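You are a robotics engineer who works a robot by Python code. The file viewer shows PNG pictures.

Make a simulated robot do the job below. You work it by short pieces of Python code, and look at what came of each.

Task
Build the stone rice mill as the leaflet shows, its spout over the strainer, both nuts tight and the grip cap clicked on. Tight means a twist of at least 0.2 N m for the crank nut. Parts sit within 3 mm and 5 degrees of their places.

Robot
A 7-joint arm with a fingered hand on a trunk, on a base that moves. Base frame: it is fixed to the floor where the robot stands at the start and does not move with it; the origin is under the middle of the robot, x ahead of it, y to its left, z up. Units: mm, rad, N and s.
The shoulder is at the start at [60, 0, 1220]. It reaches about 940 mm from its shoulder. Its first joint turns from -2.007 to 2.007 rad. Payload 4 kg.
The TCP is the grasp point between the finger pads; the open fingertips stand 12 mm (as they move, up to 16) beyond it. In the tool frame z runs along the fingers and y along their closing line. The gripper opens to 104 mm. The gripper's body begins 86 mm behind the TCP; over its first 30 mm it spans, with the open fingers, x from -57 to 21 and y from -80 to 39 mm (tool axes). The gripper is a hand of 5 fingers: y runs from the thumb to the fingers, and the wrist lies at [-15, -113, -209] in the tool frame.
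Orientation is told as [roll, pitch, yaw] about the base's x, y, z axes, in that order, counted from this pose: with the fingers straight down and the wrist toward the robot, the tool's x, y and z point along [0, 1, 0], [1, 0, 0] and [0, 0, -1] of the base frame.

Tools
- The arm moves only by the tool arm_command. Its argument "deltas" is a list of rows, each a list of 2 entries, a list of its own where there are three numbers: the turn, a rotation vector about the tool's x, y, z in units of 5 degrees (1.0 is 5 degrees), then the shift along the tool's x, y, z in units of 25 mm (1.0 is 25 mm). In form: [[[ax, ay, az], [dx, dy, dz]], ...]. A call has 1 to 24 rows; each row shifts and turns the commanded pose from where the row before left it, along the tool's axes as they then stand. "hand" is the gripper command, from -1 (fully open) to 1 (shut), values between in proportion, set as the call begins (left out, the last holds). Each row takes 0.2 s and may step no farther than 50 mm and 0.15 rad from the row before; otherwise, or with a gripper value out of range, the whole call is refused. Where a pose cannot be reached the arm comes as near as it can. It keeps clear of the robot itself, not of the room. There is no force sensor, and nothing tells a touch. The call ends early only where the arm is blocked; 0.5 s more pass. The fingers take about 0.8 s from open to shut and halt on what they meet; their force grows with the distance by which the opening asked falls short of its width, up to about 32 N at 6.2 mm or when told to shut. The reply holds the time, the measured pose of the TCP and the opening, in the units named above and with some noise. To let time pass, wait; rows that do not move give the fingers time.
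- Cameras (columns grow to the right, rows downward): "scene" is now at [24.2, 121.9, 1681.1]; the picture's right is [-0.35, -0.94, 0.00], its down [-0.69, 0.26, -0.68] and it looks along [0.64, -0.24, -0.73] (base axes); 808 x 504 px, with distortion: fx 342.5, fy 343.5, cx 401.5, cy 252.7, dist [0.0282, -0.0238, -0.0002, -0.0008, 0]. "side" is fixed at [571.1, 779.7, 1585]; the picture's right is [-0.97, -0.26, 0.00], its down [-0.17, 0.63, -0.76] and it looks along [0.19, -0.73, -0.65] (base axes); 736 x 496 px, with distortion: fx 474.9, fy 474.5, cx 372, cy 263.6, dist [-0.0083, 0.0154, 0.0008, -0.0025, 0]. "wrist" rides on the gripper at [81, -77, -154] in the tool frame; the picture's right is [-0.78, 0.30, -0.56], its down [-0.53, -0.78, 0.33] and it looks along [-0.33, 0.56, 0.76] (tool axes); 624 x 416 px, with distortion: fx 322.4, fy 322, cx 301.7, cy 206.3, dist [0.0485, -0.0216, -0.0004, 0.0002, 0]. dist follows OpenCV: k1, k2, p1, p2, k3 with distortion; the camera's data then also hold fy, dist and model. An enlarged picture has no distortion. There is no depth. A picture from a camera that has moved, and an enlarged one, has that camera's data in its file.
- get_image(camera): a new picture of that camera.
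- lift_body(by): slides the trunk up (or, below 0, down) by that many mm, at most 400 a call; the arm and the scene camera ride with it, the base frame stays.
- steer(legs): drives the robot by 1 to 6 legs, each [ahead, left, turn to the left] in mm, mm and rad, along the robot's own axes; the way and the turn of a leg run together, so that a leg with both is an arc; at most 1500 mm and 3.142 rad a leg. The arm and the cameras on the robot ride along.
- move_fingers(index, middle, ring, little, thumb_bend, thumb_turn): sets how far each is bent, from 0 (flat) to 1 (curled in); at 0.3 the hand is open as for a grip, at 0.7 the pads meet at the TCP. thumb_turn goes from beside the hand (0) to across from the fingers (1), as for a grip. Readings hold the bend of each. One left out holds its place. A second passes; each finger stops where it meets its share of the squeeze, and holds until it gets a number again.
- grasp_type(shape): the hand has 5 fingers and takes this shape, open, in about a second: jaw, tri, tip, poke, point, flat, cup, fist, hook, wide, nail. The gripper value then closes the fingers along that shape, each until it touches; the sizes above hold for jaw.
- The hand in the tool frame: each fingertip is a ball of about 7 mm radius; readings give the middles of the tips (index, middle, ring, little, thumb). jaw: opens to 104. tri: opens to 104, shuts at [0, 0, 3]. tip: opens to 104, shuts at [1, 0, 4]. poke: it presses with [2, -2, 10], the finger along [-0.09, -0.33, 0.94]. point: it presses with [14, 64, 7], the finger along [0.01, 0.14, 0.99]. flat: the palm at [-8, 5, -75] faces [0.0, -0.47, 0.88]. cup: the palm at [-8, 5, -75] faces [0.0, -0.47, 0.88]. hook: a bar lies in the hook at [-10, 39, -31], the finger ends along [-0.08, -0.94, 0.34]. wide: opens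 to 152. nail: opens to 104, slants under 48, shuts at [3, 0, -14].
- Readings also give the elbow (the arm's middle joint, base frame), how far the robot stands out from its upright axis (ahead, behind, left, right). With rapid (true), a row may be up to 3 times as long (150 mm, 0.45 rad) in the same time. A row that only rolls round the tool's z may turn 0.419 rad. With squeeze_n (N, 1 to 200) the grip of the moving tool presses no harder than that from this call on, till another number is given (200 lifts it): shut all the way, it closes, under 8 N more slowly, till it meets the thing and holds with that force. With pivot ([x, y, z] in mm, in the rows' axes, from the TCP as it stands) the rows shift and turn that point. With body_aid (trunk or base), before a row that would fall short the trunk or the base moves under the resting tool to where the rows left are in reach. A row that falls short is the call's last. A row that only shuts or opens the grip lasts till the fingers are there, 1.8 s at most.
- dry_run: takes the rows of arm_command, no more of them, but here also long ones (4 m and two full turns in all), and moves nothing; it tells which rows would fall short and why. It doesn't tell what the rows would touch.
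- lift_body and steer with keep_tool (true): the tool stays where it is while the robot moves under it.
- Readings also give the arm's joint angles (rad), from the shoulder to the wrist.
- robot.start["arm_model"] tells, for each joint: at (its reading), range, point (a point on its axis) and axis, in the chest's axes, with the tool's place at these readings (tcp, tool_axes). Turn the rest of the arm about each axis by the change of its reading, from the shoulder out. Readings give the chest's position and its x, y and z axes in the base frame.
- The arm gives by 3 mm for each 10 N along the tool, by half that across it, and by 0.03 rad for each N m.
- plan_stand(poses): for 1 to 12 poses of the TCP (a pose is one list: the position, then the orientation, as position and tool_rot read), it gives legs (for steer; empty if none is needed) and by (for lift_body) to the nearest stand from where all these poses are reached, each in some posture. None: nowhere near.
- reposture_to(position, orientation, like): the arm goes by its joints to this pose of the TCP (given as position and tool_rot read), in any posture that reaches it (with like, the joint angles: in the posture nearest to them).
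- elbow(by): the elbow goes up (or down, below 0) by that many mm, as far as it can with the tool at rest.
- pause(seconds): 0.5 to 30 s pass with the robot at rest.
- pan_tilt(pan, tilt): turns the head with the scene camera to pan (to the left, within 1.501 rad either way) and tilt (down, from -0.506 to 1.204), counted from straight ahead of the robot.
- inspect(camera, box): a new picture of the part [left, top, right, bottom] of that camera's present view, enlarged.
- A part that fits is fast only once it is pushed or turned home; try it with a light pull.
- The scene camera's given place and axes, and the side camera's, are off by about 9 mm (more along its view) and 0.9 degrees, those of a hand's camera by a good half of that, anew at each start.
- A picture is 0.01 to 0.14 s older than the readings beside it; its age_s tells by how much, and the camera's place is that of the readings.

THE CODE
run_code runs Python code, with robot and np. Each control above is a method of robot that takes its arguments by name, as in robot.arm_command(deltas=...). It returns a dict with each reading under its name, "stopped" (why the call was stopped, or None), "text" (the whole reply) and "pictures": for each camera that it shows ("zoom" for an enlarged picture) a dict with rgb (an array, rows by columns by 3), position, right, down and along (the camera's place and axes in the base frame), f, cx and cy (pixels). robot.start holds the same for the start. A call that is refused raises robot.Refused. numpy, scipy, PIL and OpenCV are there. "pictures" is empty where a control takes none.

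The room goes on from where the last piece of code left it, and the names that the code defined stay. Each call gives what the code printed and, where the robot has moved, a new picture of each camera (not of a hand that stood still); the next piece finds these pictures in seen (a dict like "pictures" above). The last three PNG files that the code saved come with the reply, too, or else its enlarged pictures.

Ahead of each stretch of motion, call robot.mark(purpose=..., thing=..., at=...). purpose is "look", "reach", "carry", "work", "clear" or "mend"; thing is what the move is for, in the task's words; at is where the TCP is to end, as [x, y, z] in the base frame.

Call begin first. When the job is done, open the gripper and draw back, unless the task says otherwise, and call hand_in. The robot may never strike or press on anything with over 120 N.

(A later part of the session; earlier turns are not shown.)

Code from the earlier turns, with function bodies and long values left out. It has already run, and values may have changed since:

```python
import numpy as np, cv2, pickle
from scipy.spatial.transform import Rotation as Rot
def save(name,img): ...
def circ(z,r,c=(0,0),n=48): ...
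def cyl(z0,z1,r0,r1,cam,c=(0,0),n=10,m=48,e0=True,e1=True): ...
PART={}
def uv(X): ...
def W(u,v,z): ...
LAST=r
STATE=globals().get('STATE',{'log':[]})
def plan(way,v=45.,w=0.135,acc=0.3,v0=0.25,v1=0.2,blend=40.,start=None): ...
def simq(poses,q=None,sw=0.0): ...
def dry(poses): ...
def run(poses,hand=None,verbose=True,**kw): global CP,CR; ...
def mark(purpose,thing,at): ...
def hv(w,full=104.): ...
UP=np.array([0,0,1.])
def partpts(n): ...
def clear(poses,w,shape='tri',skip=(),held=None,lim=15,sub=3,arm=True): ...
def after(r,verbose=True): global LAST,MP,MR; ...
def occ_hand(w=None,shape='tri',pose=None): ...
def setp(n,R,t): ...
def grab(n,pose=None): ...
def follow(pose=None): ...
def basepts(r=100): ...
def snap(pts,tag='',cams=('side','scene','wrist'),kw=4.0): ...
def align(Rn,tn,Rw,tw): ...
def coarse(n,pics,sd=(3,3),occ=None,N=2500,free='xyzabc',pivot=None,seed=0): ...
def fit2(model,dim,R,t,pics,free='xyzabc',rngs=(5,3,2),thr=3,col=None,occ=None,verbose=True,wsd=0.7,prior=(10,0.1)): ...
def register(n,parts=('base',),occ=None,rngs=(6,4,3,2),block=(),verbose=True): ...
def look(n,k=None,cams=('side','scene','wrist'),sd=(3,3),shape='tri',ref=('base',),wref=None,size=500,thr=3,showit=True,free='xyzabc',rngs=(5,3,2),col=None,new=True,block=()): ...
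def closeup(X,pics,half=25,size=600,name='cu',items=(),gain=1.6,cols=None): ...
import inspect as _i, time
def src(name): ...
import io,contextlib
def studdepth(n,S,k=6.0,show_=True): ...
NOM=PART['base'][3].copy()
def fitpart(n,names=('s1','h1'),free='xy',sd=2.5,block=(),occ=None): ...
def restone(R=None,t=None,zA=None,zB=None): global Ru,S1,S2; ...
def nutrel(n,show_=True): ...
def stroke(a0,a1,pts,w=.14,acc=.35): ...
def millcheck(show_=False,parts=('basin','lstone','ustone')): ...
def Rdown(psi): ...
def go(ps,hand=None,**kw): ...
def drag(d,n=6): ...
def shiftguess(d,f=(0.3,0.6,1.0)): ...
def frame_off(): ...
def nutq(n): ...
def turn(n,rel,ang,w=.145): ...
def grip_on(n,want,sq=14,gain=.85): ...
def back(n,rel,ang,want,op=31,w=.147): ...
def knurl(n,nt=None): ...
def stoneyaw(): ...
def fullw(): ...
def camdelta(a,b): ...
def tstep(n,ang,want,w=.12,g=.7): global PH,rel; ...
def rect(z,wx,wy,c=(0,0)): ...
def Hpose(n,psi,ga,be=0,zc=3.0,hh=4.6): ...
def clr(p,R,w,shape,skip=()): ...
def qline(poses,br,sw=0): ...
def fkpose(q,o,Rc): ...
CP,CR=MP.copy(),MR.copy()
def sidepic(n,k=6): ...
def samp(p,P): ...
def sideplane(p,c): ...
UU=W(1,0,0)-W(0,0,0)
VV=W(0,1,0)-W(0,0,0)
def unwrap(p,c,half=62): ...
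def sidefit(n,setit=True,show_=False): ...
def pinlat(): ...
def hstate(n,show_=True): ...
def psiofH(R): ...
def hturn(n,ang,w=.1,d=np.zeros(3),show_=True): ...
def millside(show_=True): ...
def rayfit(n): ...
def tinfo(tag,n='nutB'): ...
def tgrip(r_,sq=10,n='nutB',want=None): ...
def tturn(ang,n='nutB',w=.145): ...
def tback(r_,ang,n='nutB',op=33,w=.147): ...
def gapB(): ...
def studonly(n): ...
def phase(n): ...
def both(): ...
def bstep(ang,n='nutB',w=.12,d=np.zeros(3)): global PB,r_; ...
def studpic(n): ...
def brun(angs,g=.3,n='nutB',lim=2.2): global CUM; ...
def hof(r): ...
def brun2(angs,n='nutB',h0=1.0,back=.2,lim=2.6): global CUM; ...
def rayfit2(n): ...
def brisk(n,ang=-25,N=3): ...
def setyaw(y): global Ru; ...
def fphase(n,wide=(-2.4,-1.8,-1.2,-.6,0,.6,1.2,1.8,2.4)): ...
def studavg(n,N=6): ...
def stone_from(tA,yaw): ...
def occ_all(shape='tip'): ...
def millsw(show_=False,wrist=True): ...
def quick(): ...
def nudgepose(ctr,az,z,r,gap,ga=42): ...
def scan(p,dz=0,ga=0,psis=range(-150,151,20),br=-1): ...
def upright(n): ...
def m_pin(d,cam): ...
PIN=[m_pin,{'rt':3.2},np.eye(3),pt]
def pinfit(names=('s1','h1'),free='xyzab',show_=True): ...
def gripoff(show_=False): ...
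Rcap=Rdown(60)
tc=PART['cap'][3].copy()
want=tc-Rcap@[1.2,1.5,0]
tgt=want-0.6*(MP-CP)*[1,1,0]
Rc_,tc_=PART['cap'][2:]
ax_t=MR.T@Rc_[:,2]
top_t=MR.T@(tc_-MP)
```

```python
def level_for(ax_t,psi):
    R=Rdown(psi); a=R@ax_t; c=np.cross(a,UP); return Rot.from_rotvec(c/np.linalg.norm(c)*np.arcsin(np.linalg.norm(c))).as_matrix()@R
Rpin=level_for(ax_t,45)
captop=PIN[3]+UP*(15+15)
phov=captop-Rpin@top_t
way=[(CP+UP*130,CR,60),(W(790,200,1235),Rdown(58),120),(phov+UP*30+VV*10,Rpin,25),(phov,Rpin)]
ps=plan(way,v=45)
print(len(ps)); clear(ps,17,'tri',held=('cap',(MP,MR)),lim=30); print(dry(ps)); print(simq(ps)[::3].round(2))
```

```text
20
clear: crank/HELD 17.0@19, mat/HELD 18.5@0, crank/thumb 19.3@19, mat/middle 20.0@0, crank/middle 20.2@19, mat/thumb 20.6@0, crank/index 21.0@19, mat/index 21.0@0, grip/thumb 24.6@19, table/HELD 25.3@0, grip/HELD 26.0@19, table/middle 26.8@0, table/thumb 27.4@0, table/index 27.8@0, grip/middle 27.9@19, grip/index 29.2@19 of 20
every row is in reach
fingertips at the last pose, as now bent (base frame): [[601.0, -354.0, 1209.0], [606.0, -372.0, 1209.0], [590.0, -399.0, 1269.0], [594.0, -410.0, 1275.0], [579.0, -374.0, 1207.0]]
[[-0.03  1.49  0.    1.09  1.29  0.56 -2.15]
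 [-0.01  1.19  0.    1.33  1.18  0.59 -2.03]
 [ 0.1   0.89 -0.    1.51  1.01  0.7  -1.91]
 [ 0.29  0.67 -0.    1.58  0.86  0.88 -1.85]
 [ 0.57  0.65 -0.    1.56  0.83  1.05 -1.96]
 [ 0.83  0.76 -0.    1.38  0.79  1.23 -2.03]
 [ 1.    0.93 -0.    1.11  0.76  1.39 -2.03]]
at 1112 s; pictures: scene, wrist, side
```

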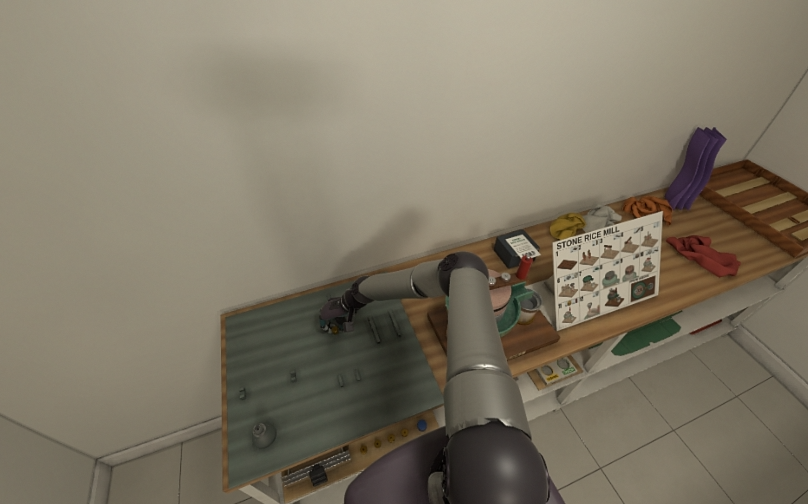

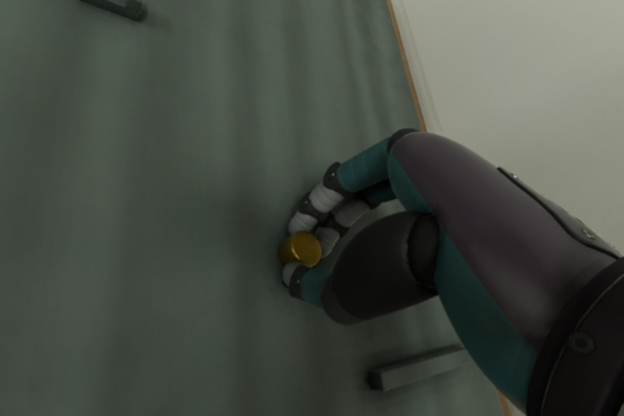

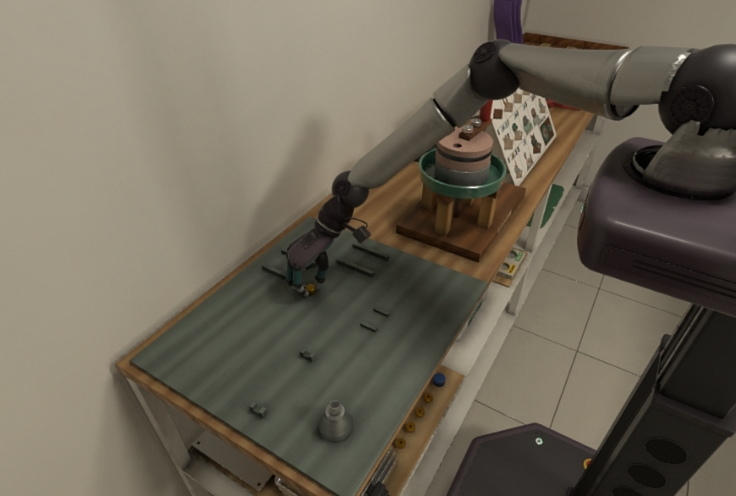

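```python
Rpin=level_for(ax_t,32)
phov=captop-Rpin@top_t
way=[(CP+UP*130,CR,60),(W(790,200,1235),Rdown(55),120),(phov+UP*30+VV*10,Rpin,25),(phov,Rpin)]
ps=plan(way,v=45,v0=0.15)
mark('carry','grip cap',phov-UP*26)
go(ps)
def capoff(show_=True,wr=False):
    follow(); pts=np.vstack([basepts(100),partpts('grip'),partpts('cap')]); snap(pts,'1',('side','scene')); oc=occ_hand(shape='tri')
    nm=['s1','h1']
    if wr: snap(np.vstack([partpts('grip'),partpts('cap')]),'1',('wrist',))
    with contextlib.redirect_stdout(io.StringIO()):
        for a in('s1','h1'): register(a,('base',),occ=oc,block=['ustone','basin'],verbose=False)
    m,d,R,t=PART['grip']; oc2=np.vstack([oc,np.r_[PART['cap'][3]-UP*7,13][None]])
    d,R,t=fit2(m,d,R,t,nm,'xyzab',rngs=(4,3,2),occ=oc2); setp('grip',R,t)
    look('cap',cams=('side','scene'),sd=(1.5,2),shape='tri',free='xyzab',new=False,showit=False)
    grab('cap'); Rg,tg=PART['cap'][2:]; gb=tg-Rg[:,2]*15
    e=gb-PART['grip'][3]
    print('grip top',uv(t-NOM).round(2),'lean',np.degrees(uv(R[:,2])[:2]).round(2))
    print('cap bottom - grip top',uv(e).round(2),'lean',np.degrees(uv(Rg[:,2])[:2]).round(2),'in tool',(MR.T@(tg-MP)).round(1),'err',uv(MP-CP).round(1))
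    if show_: save('cp%d'%int(time.time()%100000),closeup((tg+t)/2,nm+(['w1'] if wr else []),32,560,None,['cap','grip'],gain=1.4))
    return e
e=capoff(wr=True)
```

```text
t 1117.0 stopped None | tcp [ 669.6 -181.9 1212.8] err [-0.4 -1.4  2.4] [ 1.3 -0.7  1.3] rot [0.17 0.26 0.28] | w 15.6 q [ 1.58  1.22  1.16  1.25 -0.31  1.04 -1.33] cz 1371.8
fit2 [ 670.7 -177.4 1172.8] [(104, 0.16), (102, 0.2)] cam shifts [[0.9, -2.2, -0.7], [2.3, -2.8, -3.8]]
coarse [ 1.9 -0.4 -0.7] [ 1.8 -0.5  0. ] score 1.193
fit2 [ 671.8 -178.7 1215.8] [(36, 0.26), (35, 0.32)] cam shifts [[1.6, -4.3, -1.3], [-0.3, 0.1, -0.0]]
grip top [  -3.11 -101.92 1172.83] lean [0.09 0.14]
cap bottom - grip top [ 1.16 -0.57 27.96] lean [-0.43 -2.78] in tool [ 1.6  3.9 -2.5] err [-0.4 -1.4  2.4]
at 1117 s; pictures: scene, wrist, side, cp71849.png
```

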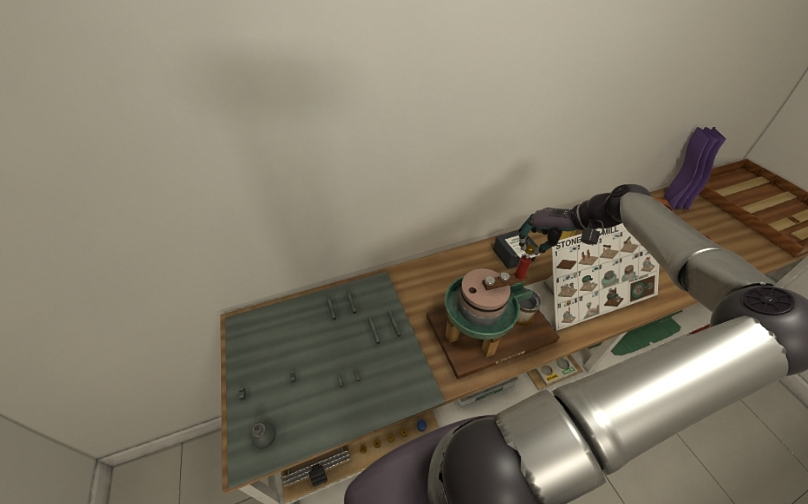

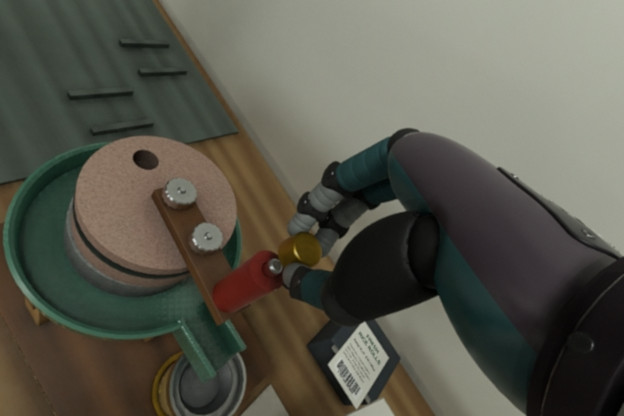

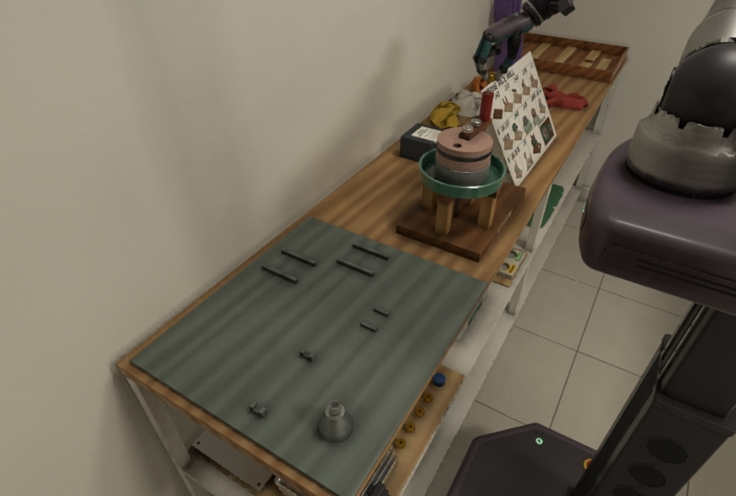

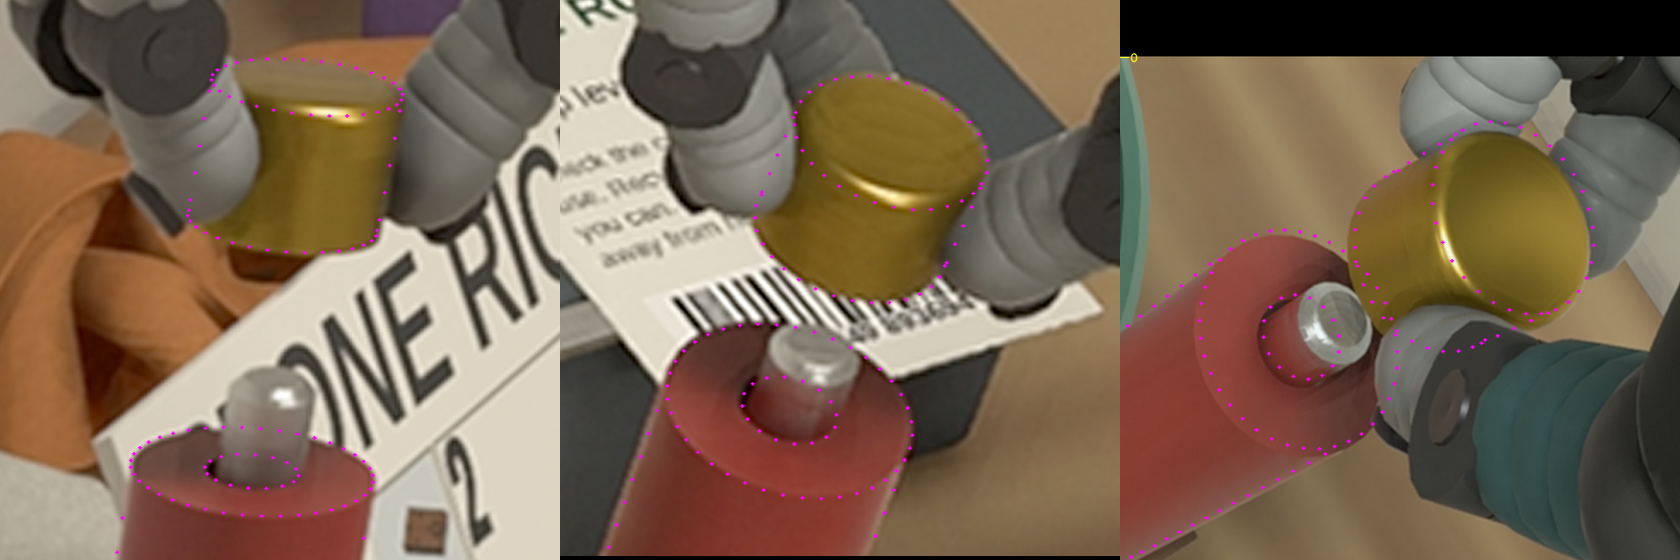

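```python
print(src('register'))
def m_tip(d,cam): return [cyl(-9.5,-1.8,4.85,4.85,cam,n=8,m=24,e0=False,e1=True),(circ(0,3.2,n=16),None)]
oc=occ_hand(shape='tri')
t0=PART['grip'][3]+UP*11.5-UU*.6
d,R,t=fit2(m_tip,{},np.eye(3),t0,['s1','h1'],'xyz',rngs=(4,3,2),occ=oc)
PART['tip']=(m_tip,{},R,t); print(uv(t-NOM))
save('tip1',closeup(t,['s1','h1','w1'],20,560,None,['tip','grip','cap'],gain=1.4))
TIP=PART.pop('tip')
```

```text
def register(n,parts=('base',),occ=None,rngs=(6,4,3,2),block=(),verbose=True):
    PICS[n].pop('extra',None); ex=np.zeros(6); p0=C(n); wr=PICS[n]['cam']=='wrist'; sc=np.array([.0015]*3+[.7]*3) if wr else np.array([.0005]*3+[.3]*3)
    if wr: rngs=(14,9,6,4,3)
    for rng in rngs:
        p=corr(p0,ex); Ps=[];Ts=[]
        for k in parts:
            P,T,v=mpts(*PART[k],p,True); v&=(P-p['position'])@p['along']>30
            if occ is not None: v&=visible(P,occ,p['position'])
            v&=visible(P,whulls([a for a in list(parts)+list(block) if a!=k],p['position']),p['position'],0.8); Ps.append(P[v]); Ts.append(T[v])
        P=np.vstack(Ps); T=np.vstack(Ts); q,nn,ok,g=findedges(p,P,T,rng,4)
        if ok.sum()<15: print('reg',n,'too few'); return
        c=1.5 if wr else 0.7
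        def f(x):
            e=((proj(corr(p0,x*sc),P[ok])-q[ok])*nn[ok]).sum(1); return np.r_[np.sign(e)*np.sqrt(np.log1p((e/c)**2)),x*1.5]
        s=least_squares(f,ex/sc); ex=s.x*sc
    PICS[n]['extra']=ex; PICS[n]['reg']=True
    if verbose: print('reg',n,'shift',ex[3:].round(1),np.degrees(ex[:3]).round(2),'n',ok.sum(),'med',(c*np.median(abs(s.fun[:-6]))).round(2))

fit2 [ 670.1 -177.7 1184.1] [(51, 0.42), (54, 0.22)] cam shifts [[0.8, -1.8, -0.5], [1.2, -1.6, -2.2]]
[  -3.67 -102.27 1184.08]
at 1117 s; pictures: tip1.png
```

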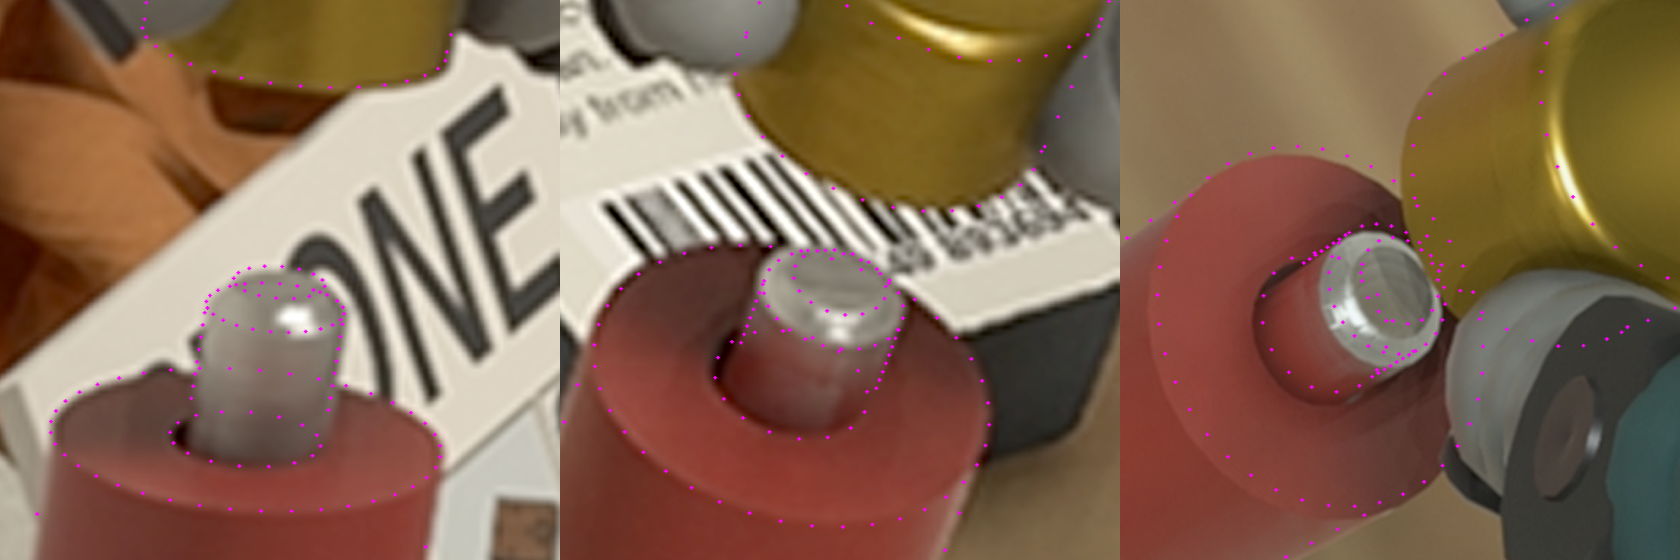

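```python
register('w1',('grip',),occ=oc,block=['cap'])
m,d,R,t=PART['cap']
for nm in(['s1','h1'],['s1','h1','w1'],['s1','w1'],['h1','w1']):
    d2,R2,t2=fit2(m,d,R,t,nm,'xyzab',rngs=(4,3,2,2),occ=oc,verbose=False,wsd=.5)
    print(nm,uv(t2-R2[:,2]*15-TIP[3]).round(2),np.degrees(uv(R2[:,2])[:2]).round(2))
d2,R2,t2=fit2(m,d,R,t,['s1','h1','w1'],'xyzab',rngs=(4,3,2,2),occ=oc,wsd=.5); setp('cap',R2,t2); grab('cap')
save('tip2',closeup(t2-UP*7,['s1','h1','w1'],18,560,None,['grip','cap'],gain=1.4))
```

```text
reg w1 shift [ 0.4 -0.5  0.9] [ 0.04  0.04 -0.01] n 90 med 0.59
['s1', 'h1'] [ 1.74 -0.23 16.71] [-0.47 -2.81]
['s1', 'h1', 'w1'] [ 1.51 -0.04 16.81] [ 0.83 -3.18]
['s1', 'w1'] [ 1.39 -0.01 16.7 ] [-0.48 -3.03]
['h1', 'w1'] [ 1.29  0.17 17.07] [ 2.38 -4.57]
fit2 [ 671.9 -178.6 1215.9] [(35, 0.44), (35, 0.3), (25, 0.4)] cam shifts [[2.3, -6.5, -2.0], [-0.0, -0.1, -0.3], [0.8, -0.1, -1.1]]
at 1117 s; pictures: tip2.png
```

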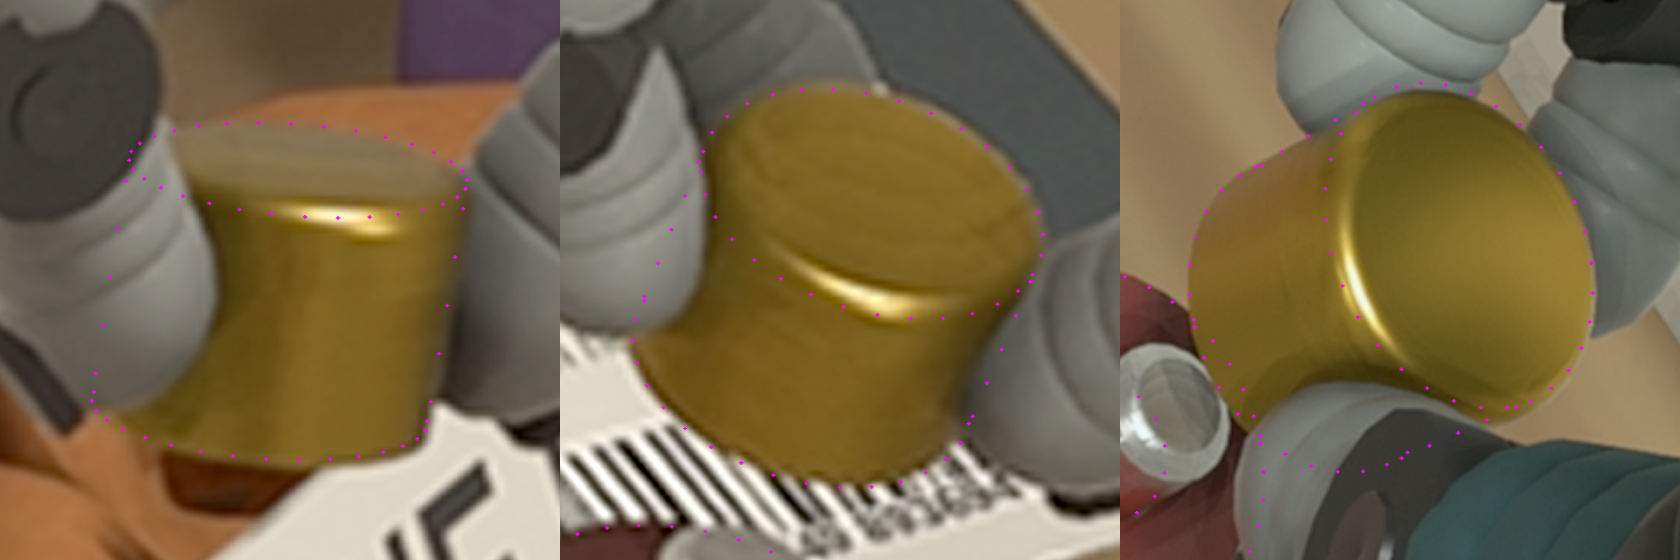

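```python
Rn=Rot.from_rotvec(np.cross(UP,UU*np.radians(-.7)+VV*np.radians(-2.7))).as_matrix()
bot=TIP[3]+UU*1.55+VV*-0.1+UP*16.75
p,R=align(Rn,bot,np.eye(3),TIP[3]+UP*3.0)
go(plan([(p,R)],v=5,w=.03))
def capoff2(show_=True,lean=True):
    follow(); pts=np.vstack([basepts(100),partpts('grip'),partpts('cap')]); snap(pts,'1',('side','scene')); oc=occ_hand(shape='tri') 
    snap(np.vstack([partpts('grip'),partpts('cap')]),'1',('wrist',)); nm=['s1','h1']
    with contextlib.redirect_stdout(io.StringIO()):
        for a in nm: register(a,('base',),occ=oc,block=['ustone','basin'],verbose=False)
        m,d,R,t=PART['grip']; oc2=np.vstack([oc,np.r_[PART['cap'][3]-UP*7,13.5][None]])
        d,R,t=fit2(m,d,R,t,nm,'xyzab',rngs=(4,3,2),occ=oc2); setp('grip',R,t)
        register('w1',('grip',),occ=oc2,block=['cap'])
        coarse('cap',nm,(1.5,.01),oc,free='xyz')
    m,d,Rg,tg=PART['cap']; d,Rg,tg=fit2(m,d,Rg,tg,nm+['w1'],'xyzab' if lean else 'xyz',rngs=(4,3,2,2),occ=oc,wsd=.5,verbose=False); setp('cap',Rg,tg)
    if STATE.get('held')=='cap': grab('cap')
    gb=tg-Rg[:,2]*15; e=gb-(t+R[:,2]*11.25+UU*-.55+VV*-.35)
    print('grip top',uv(t-NOM).round(2),'lean',np.degrees(uv(R[:,2])[:2]).round(2))
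    print('cap bottom - pin top',uv(e).round(2),'lean',np.degrees(uv(Rg[:,2])[:2]).round(2),'in tool',(MR.T@(tg-MP)).round(1),'err',uv(MP-CP).round(1))
    if show_: save('cp%d'%int(time.time()%100000),closeup((tg+t)/2,nm+['w1'],24,560,None,['cap','grip'],gain=1.4))
    return e
e=capoff2()
```

```text
t 1118.7 stopped None | tcp [ 668.9 -180.  1198.2] err [ 0.3 -0.1  1.4] [2.3 1.  0.4] rot [-0.13 -0.01  0.27] | w 15.6 q [ 1.59  1.21  1.14  1.29 -0.34  0.97 -1.34] cz 1371.8
grip top [  -3.12 -101.9  1172.82] lean [0.12 0.07]
cap bottom - pin top [0.57 0.99 1.88] lean [ 4.   -0.76] in tool [ 1.   4.4 -2.4] err [ 0.3 -0.1  1.4]
at 1119 s; pictures: scene, wrist, side, cp71914.png
```

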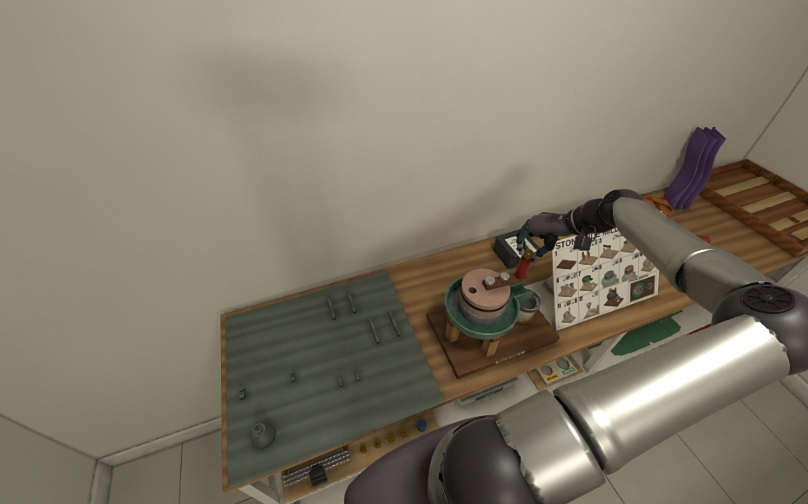

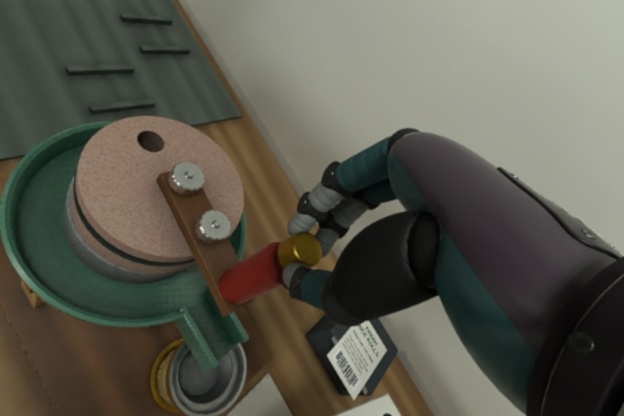

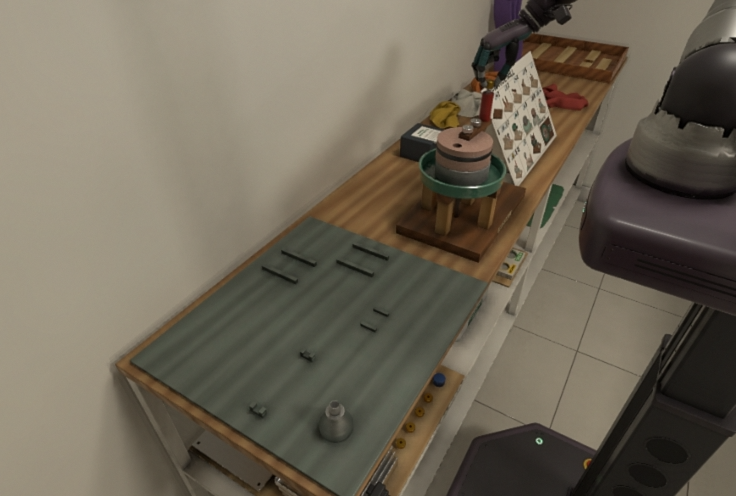

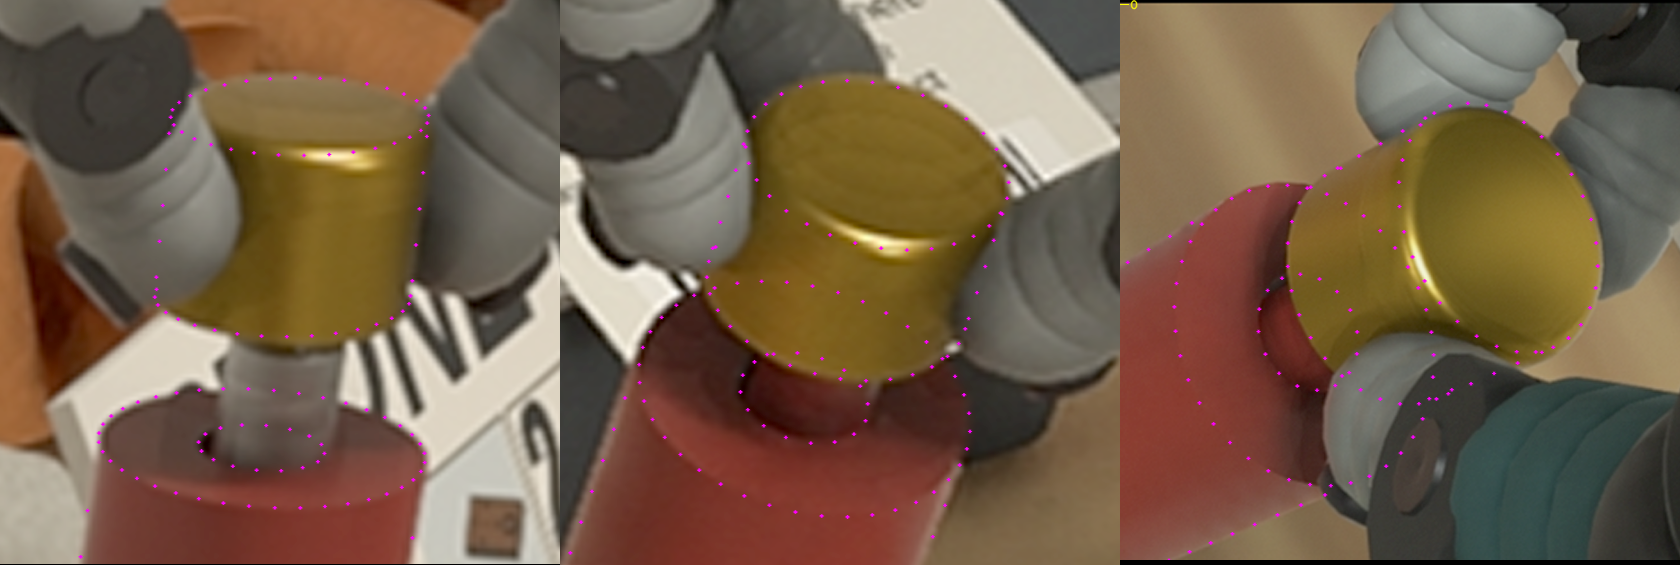

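```python
c=UU*-.4+VV*-.7
go([(CP+c-UP*1.0,CR),(CP+c-UP*2.8,CR),(CP+c-UP*4.8,CR),(CP+c-UP*6.5,CR)])
e=capoff2(lean=False)
```

```text
t 1120.1 stopped None | tcp [ 668.  -180.4 1190.2] err [-0.1  0.2 -0. ] [ 2.5  0.2 -0.9] rot [-0.04 -0.01  0.38] | w 15.6 q [ 1.59  1.22  1.13  1.29 -0.34  0.96 -1.35] cz 1371.8
grip top [  -3.02 -101.88 1172.78] lean [0.18 0.02]
cap bottom - pin top [-0.15  0.27 -5.05] lean [ 4.01 -0.85] in tool [ 0.6  4.5 -3.3] err [-0.1  0.2 -0. ]
at 1120 s; pictures: scene, wrist, side, cp71947.png
```

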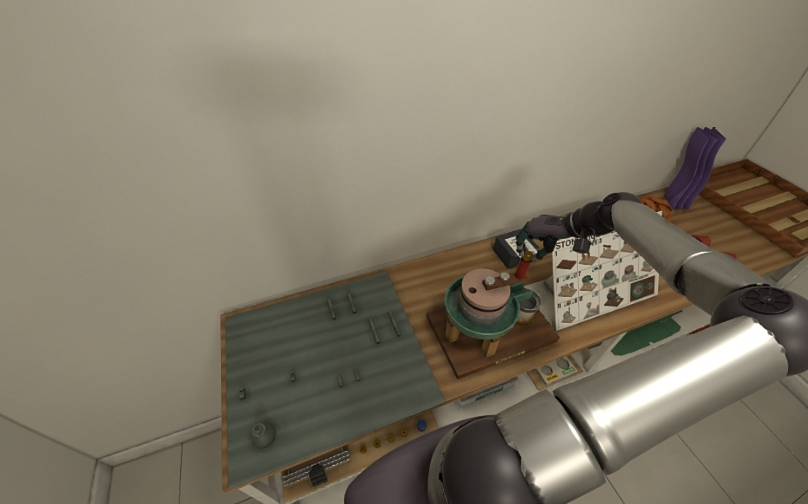

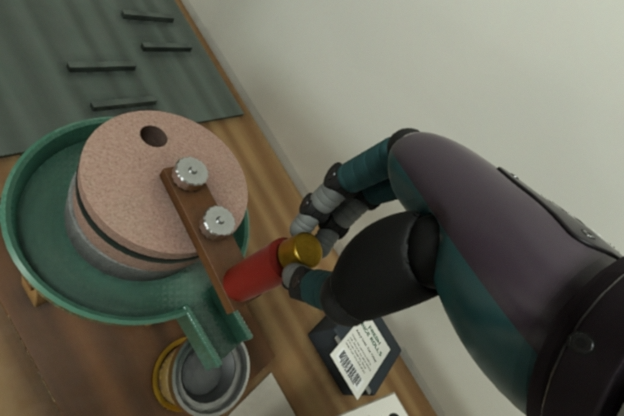

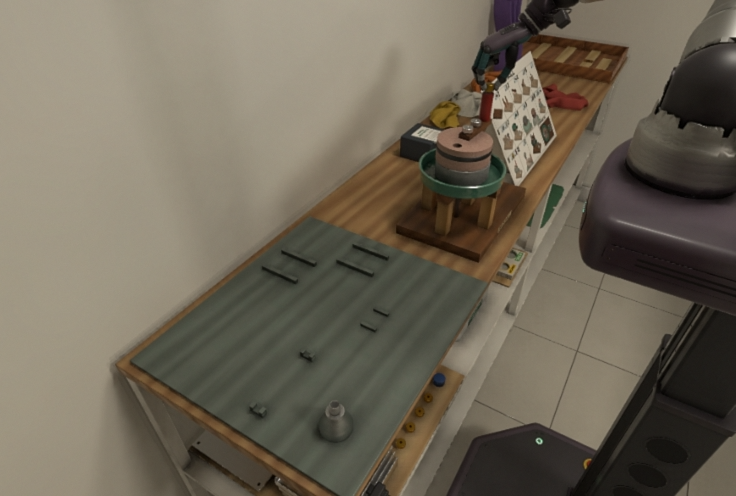

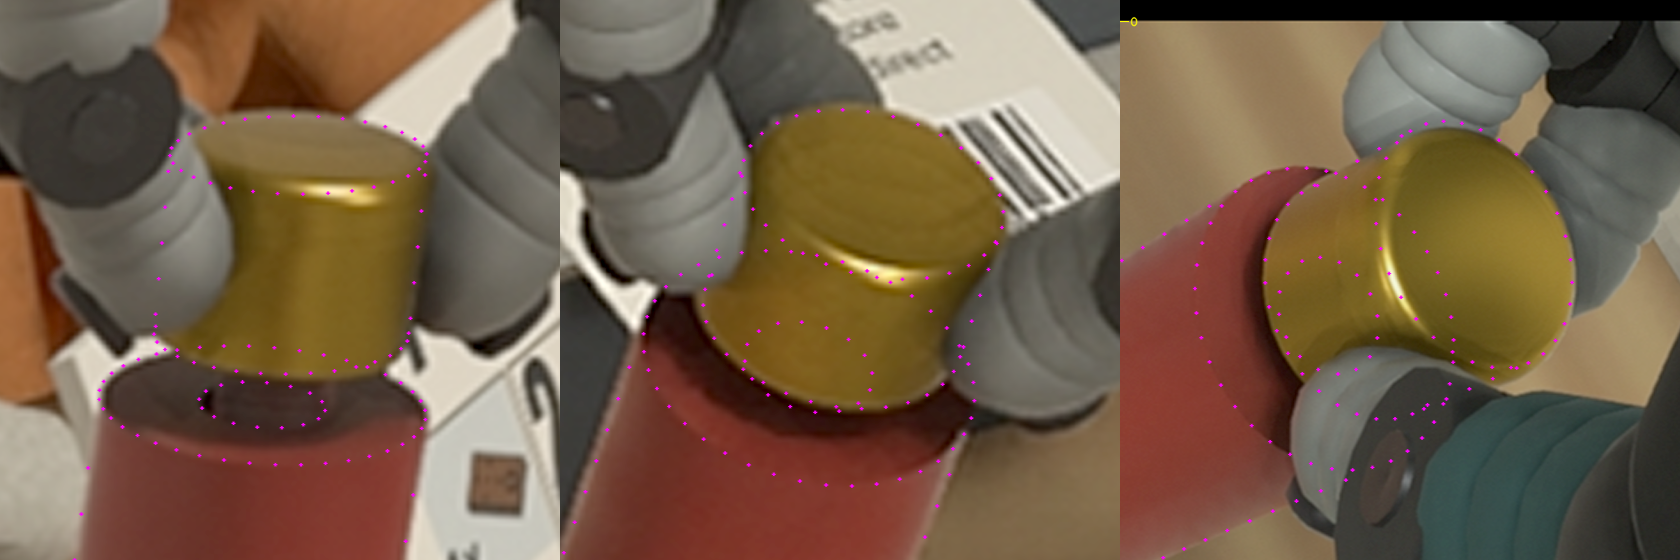

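```python
mark('work','grip cap',CP-UP*8)
go([(CP-UP*k,CR) for k in (1.5,3.2,5,6.5,7.5)])
e=capoff2(lean=False); print(LAST['fingertips'])
```

```text
t 1121.4 stopped None | tcp [ 668.5 -181.7 1187.7] err [ 0.4 -1.1  4.9] [2.9 0.6 2.7] rot [-0.24 -0.09  0.23] | w 14.7 q [ 1.58  1.23  1.13  1.29 -0.35  0.95 -1.35] cz 1371.9
grip top [  -2.88 -101.78 1172.88] lean [ 0.27 -0.13]
cap bottom - pin top [-0.33  0.47 -8.86] lean [ 3.92 -0.65] in tool [ 2.2  4.8 -2.2] err [ 0.4 -1.1  4.9]
[[7.9, 14.9, 3.2], [-10.0, 10.6, 3.4], [-25.2, -3.8, -64.7], [-37.0, -4.8, -71.0], [-0.2, -14.0, 2.7]]
at 1121 s; pictures: scene, wrist, side, cp71982.png
```

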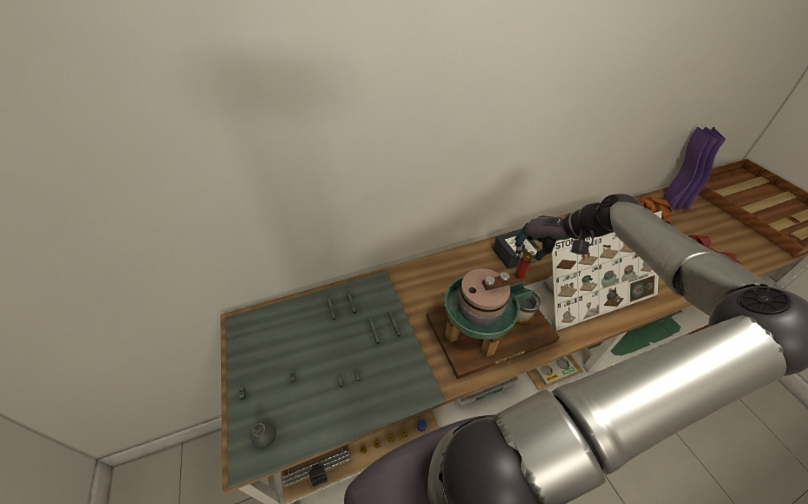

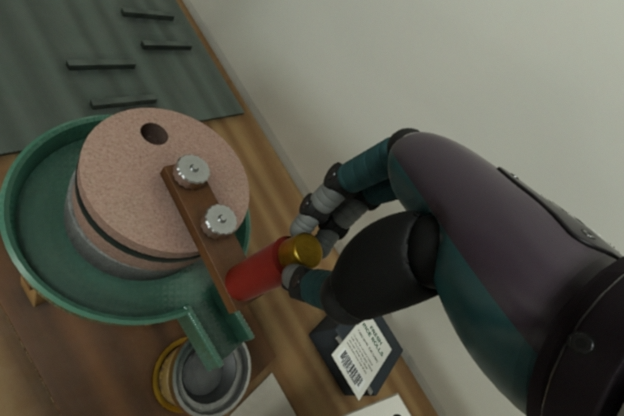

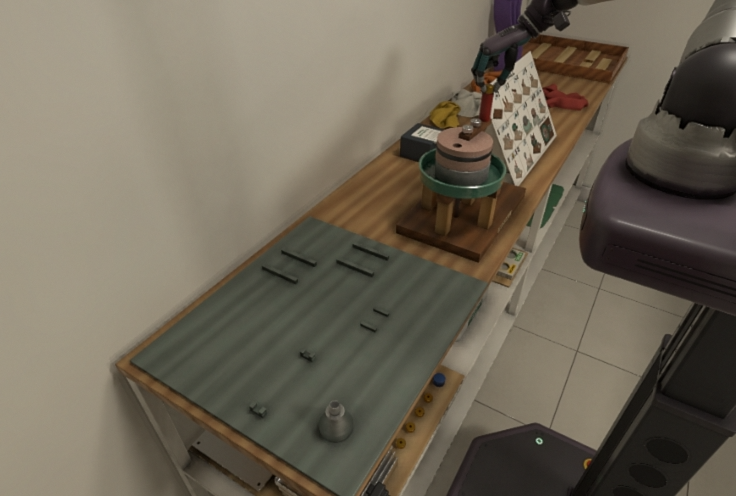

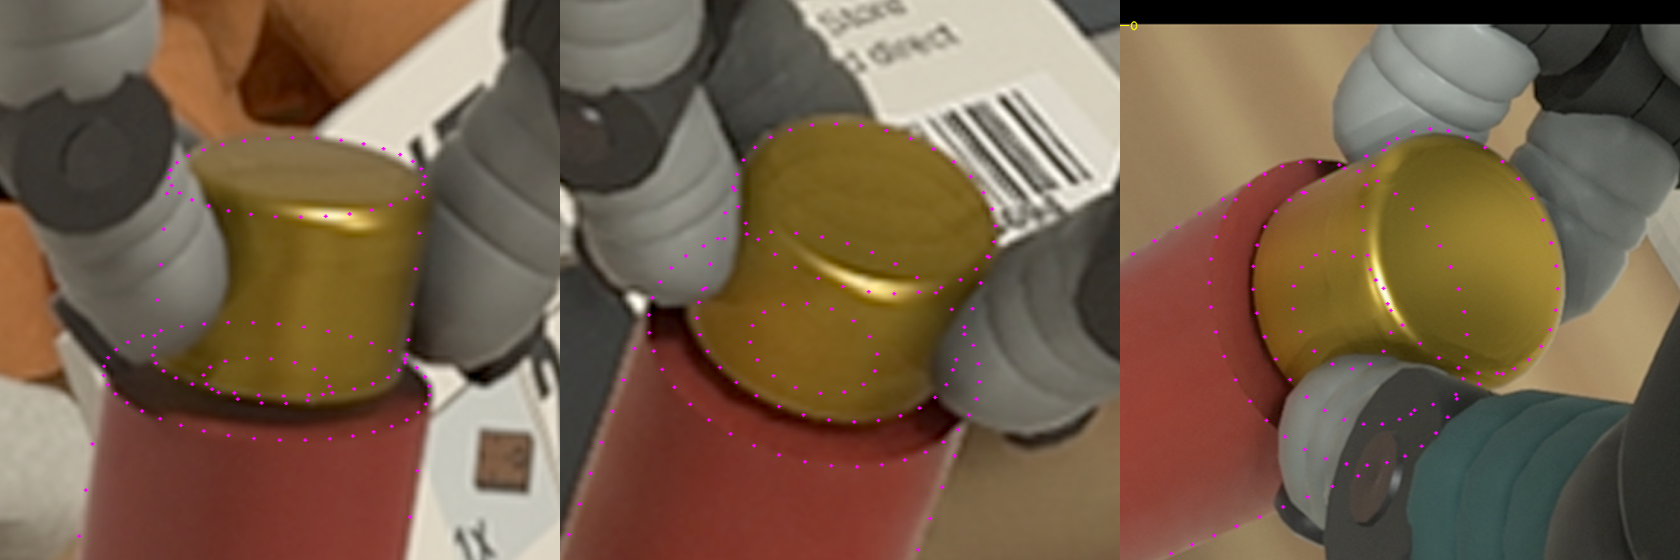

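```python
go([(CP-UP*k,CR) for k in (1.0,2.0,2.5)])
e=capoff2(lean=False); print(LAST['fingertips'])
Rs,ts=PART['ustone'][2:]
d,R,t=fit2(*PART['ustone'],['s1','h1'],'xyzab',rngs=(3,2,2),occ=occ_hand(shape='tri')); print(uv(t-NOM),np.degrees(uv(R[:,2])[:2]))
```

```text
t 1122.0 stopped None | tcp [ 670.1 -179.8 1185.5] err [2.  0.8 5.2] [2.7 1.1 4. ] rot [-0.14 -0.17  0.42] | w 14.8 q [ 1.58  1.23  1.13  1.29 -0.35  0.95 -1.35] cz 1371.9
grip top [  -2.68 -102.52 1172.53] lean [ 0.28 -0.48]
cap bottom - pin top [-0.34  1.   -8.93] lean [ 3.85 -0.75] in tool [ 1.1  2.6 -4.1] err [2.  0.8 5.2]
[[7.9, 14.9, 3.2], [-10.0, 10.6, 3.4], [-25.2, -3.8, -64.7], [-37.0, -4.8, -71.0], [-0.2, -14.0, 2.7]]
fit2 [ 676.9  -76.8 1095. ] [(181, 0.27), (178, 0.23)] cam shifts [[1.6, -4.1, -1.9], [1.6, -1.5, -2.9]]
[   3.11   -1.41 1095.04] [-0.07  0.02]
at 1122 s; pictures: scene, wrist, side, cp72015.png
```

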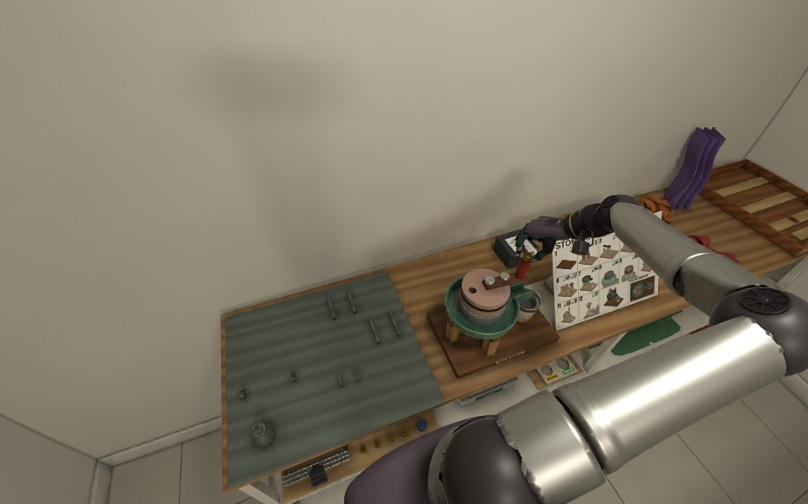

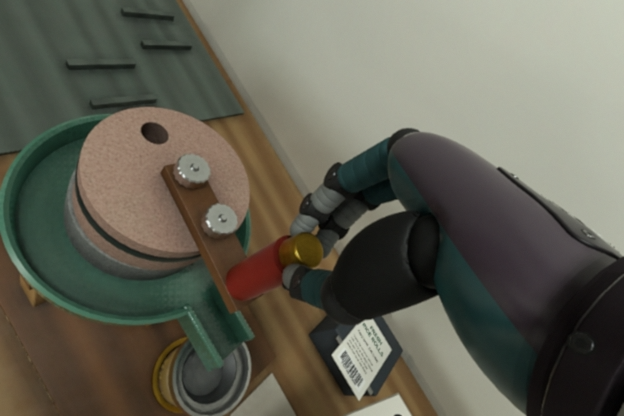

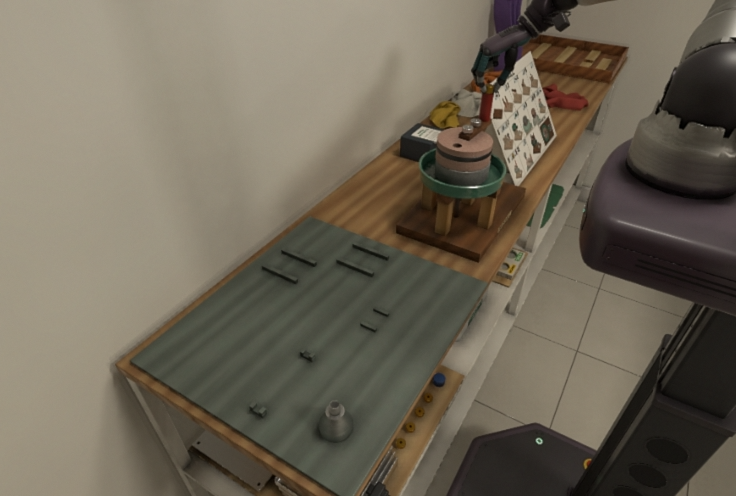

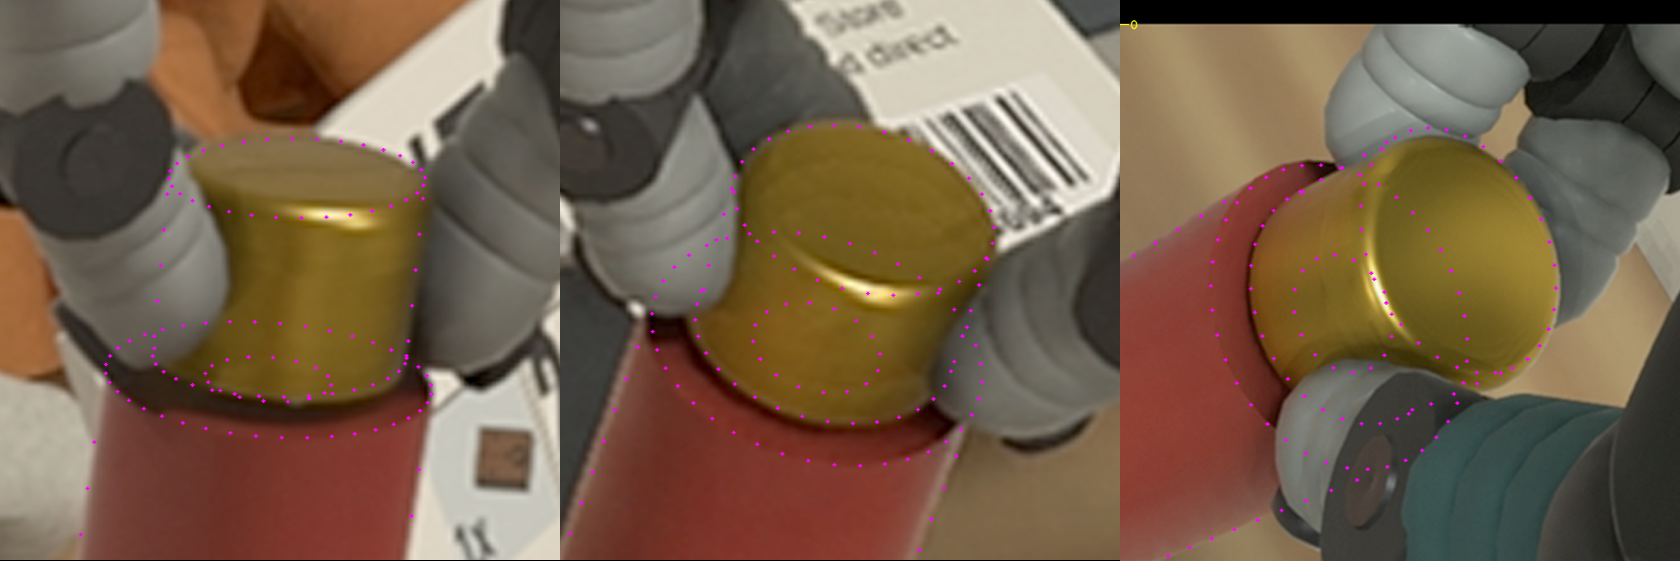

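```python
z_press=CP[2]
go([(CP+UP*k,CR) for k in (2.0,4.0,6.0,7.5,8.3)])
e=capoff2(lean=False); print(LAST['fingertips'])
d,R,t=fit2(*PART['ustone'],['s1','h1'],'xyzab',rngs=(3,2,2),occ=occ_hand(shape='tri')); print(uv(t-NOM),np.degrees(uv(R[:,2])[:2]))
```

```text
t 1123.3 stopped None | tcp [ 669.8 -181.7 1188. ] err [ 1.7 -1.1 -0.5] [ 2.7  0.6 -2.4] rot [-0.11 -0.05  0.24] | w 14.6 q [ 1.58  1.23  1.13  1.29 -0.34  0.96 -1.35] cz 1372.5
grip top [  -2.78 -101.86 1172.9 ] lean [ 0.22 -0.03]
cap bottom - pin top [-0.15  0.21 -7.35] lean [ 3.97 -0.78] in tool [ 2.5  3.9 -3.4] err [ 1.7 -1.1 -0.5]
[[7.9, 14.9, 3.2], [-8.9, 11.4, 3.5], [-25.2, -3.8, -64.7], [-37.0, -4.8, -71.0], [-0.2, -14.0, 2.7]]
fit2 [ 676.9  -76.8 1095.1] [(176, 0.25), (182, 0.22)] cam shifts [[1.8, -4.4, -2.1], [1.6, -1.6, -3.0]]
[   3.08   -1.32 1095.08] [-0.08  0.04]
at 1123 s; pictures: scene, wrist, side, cp72052.png
```

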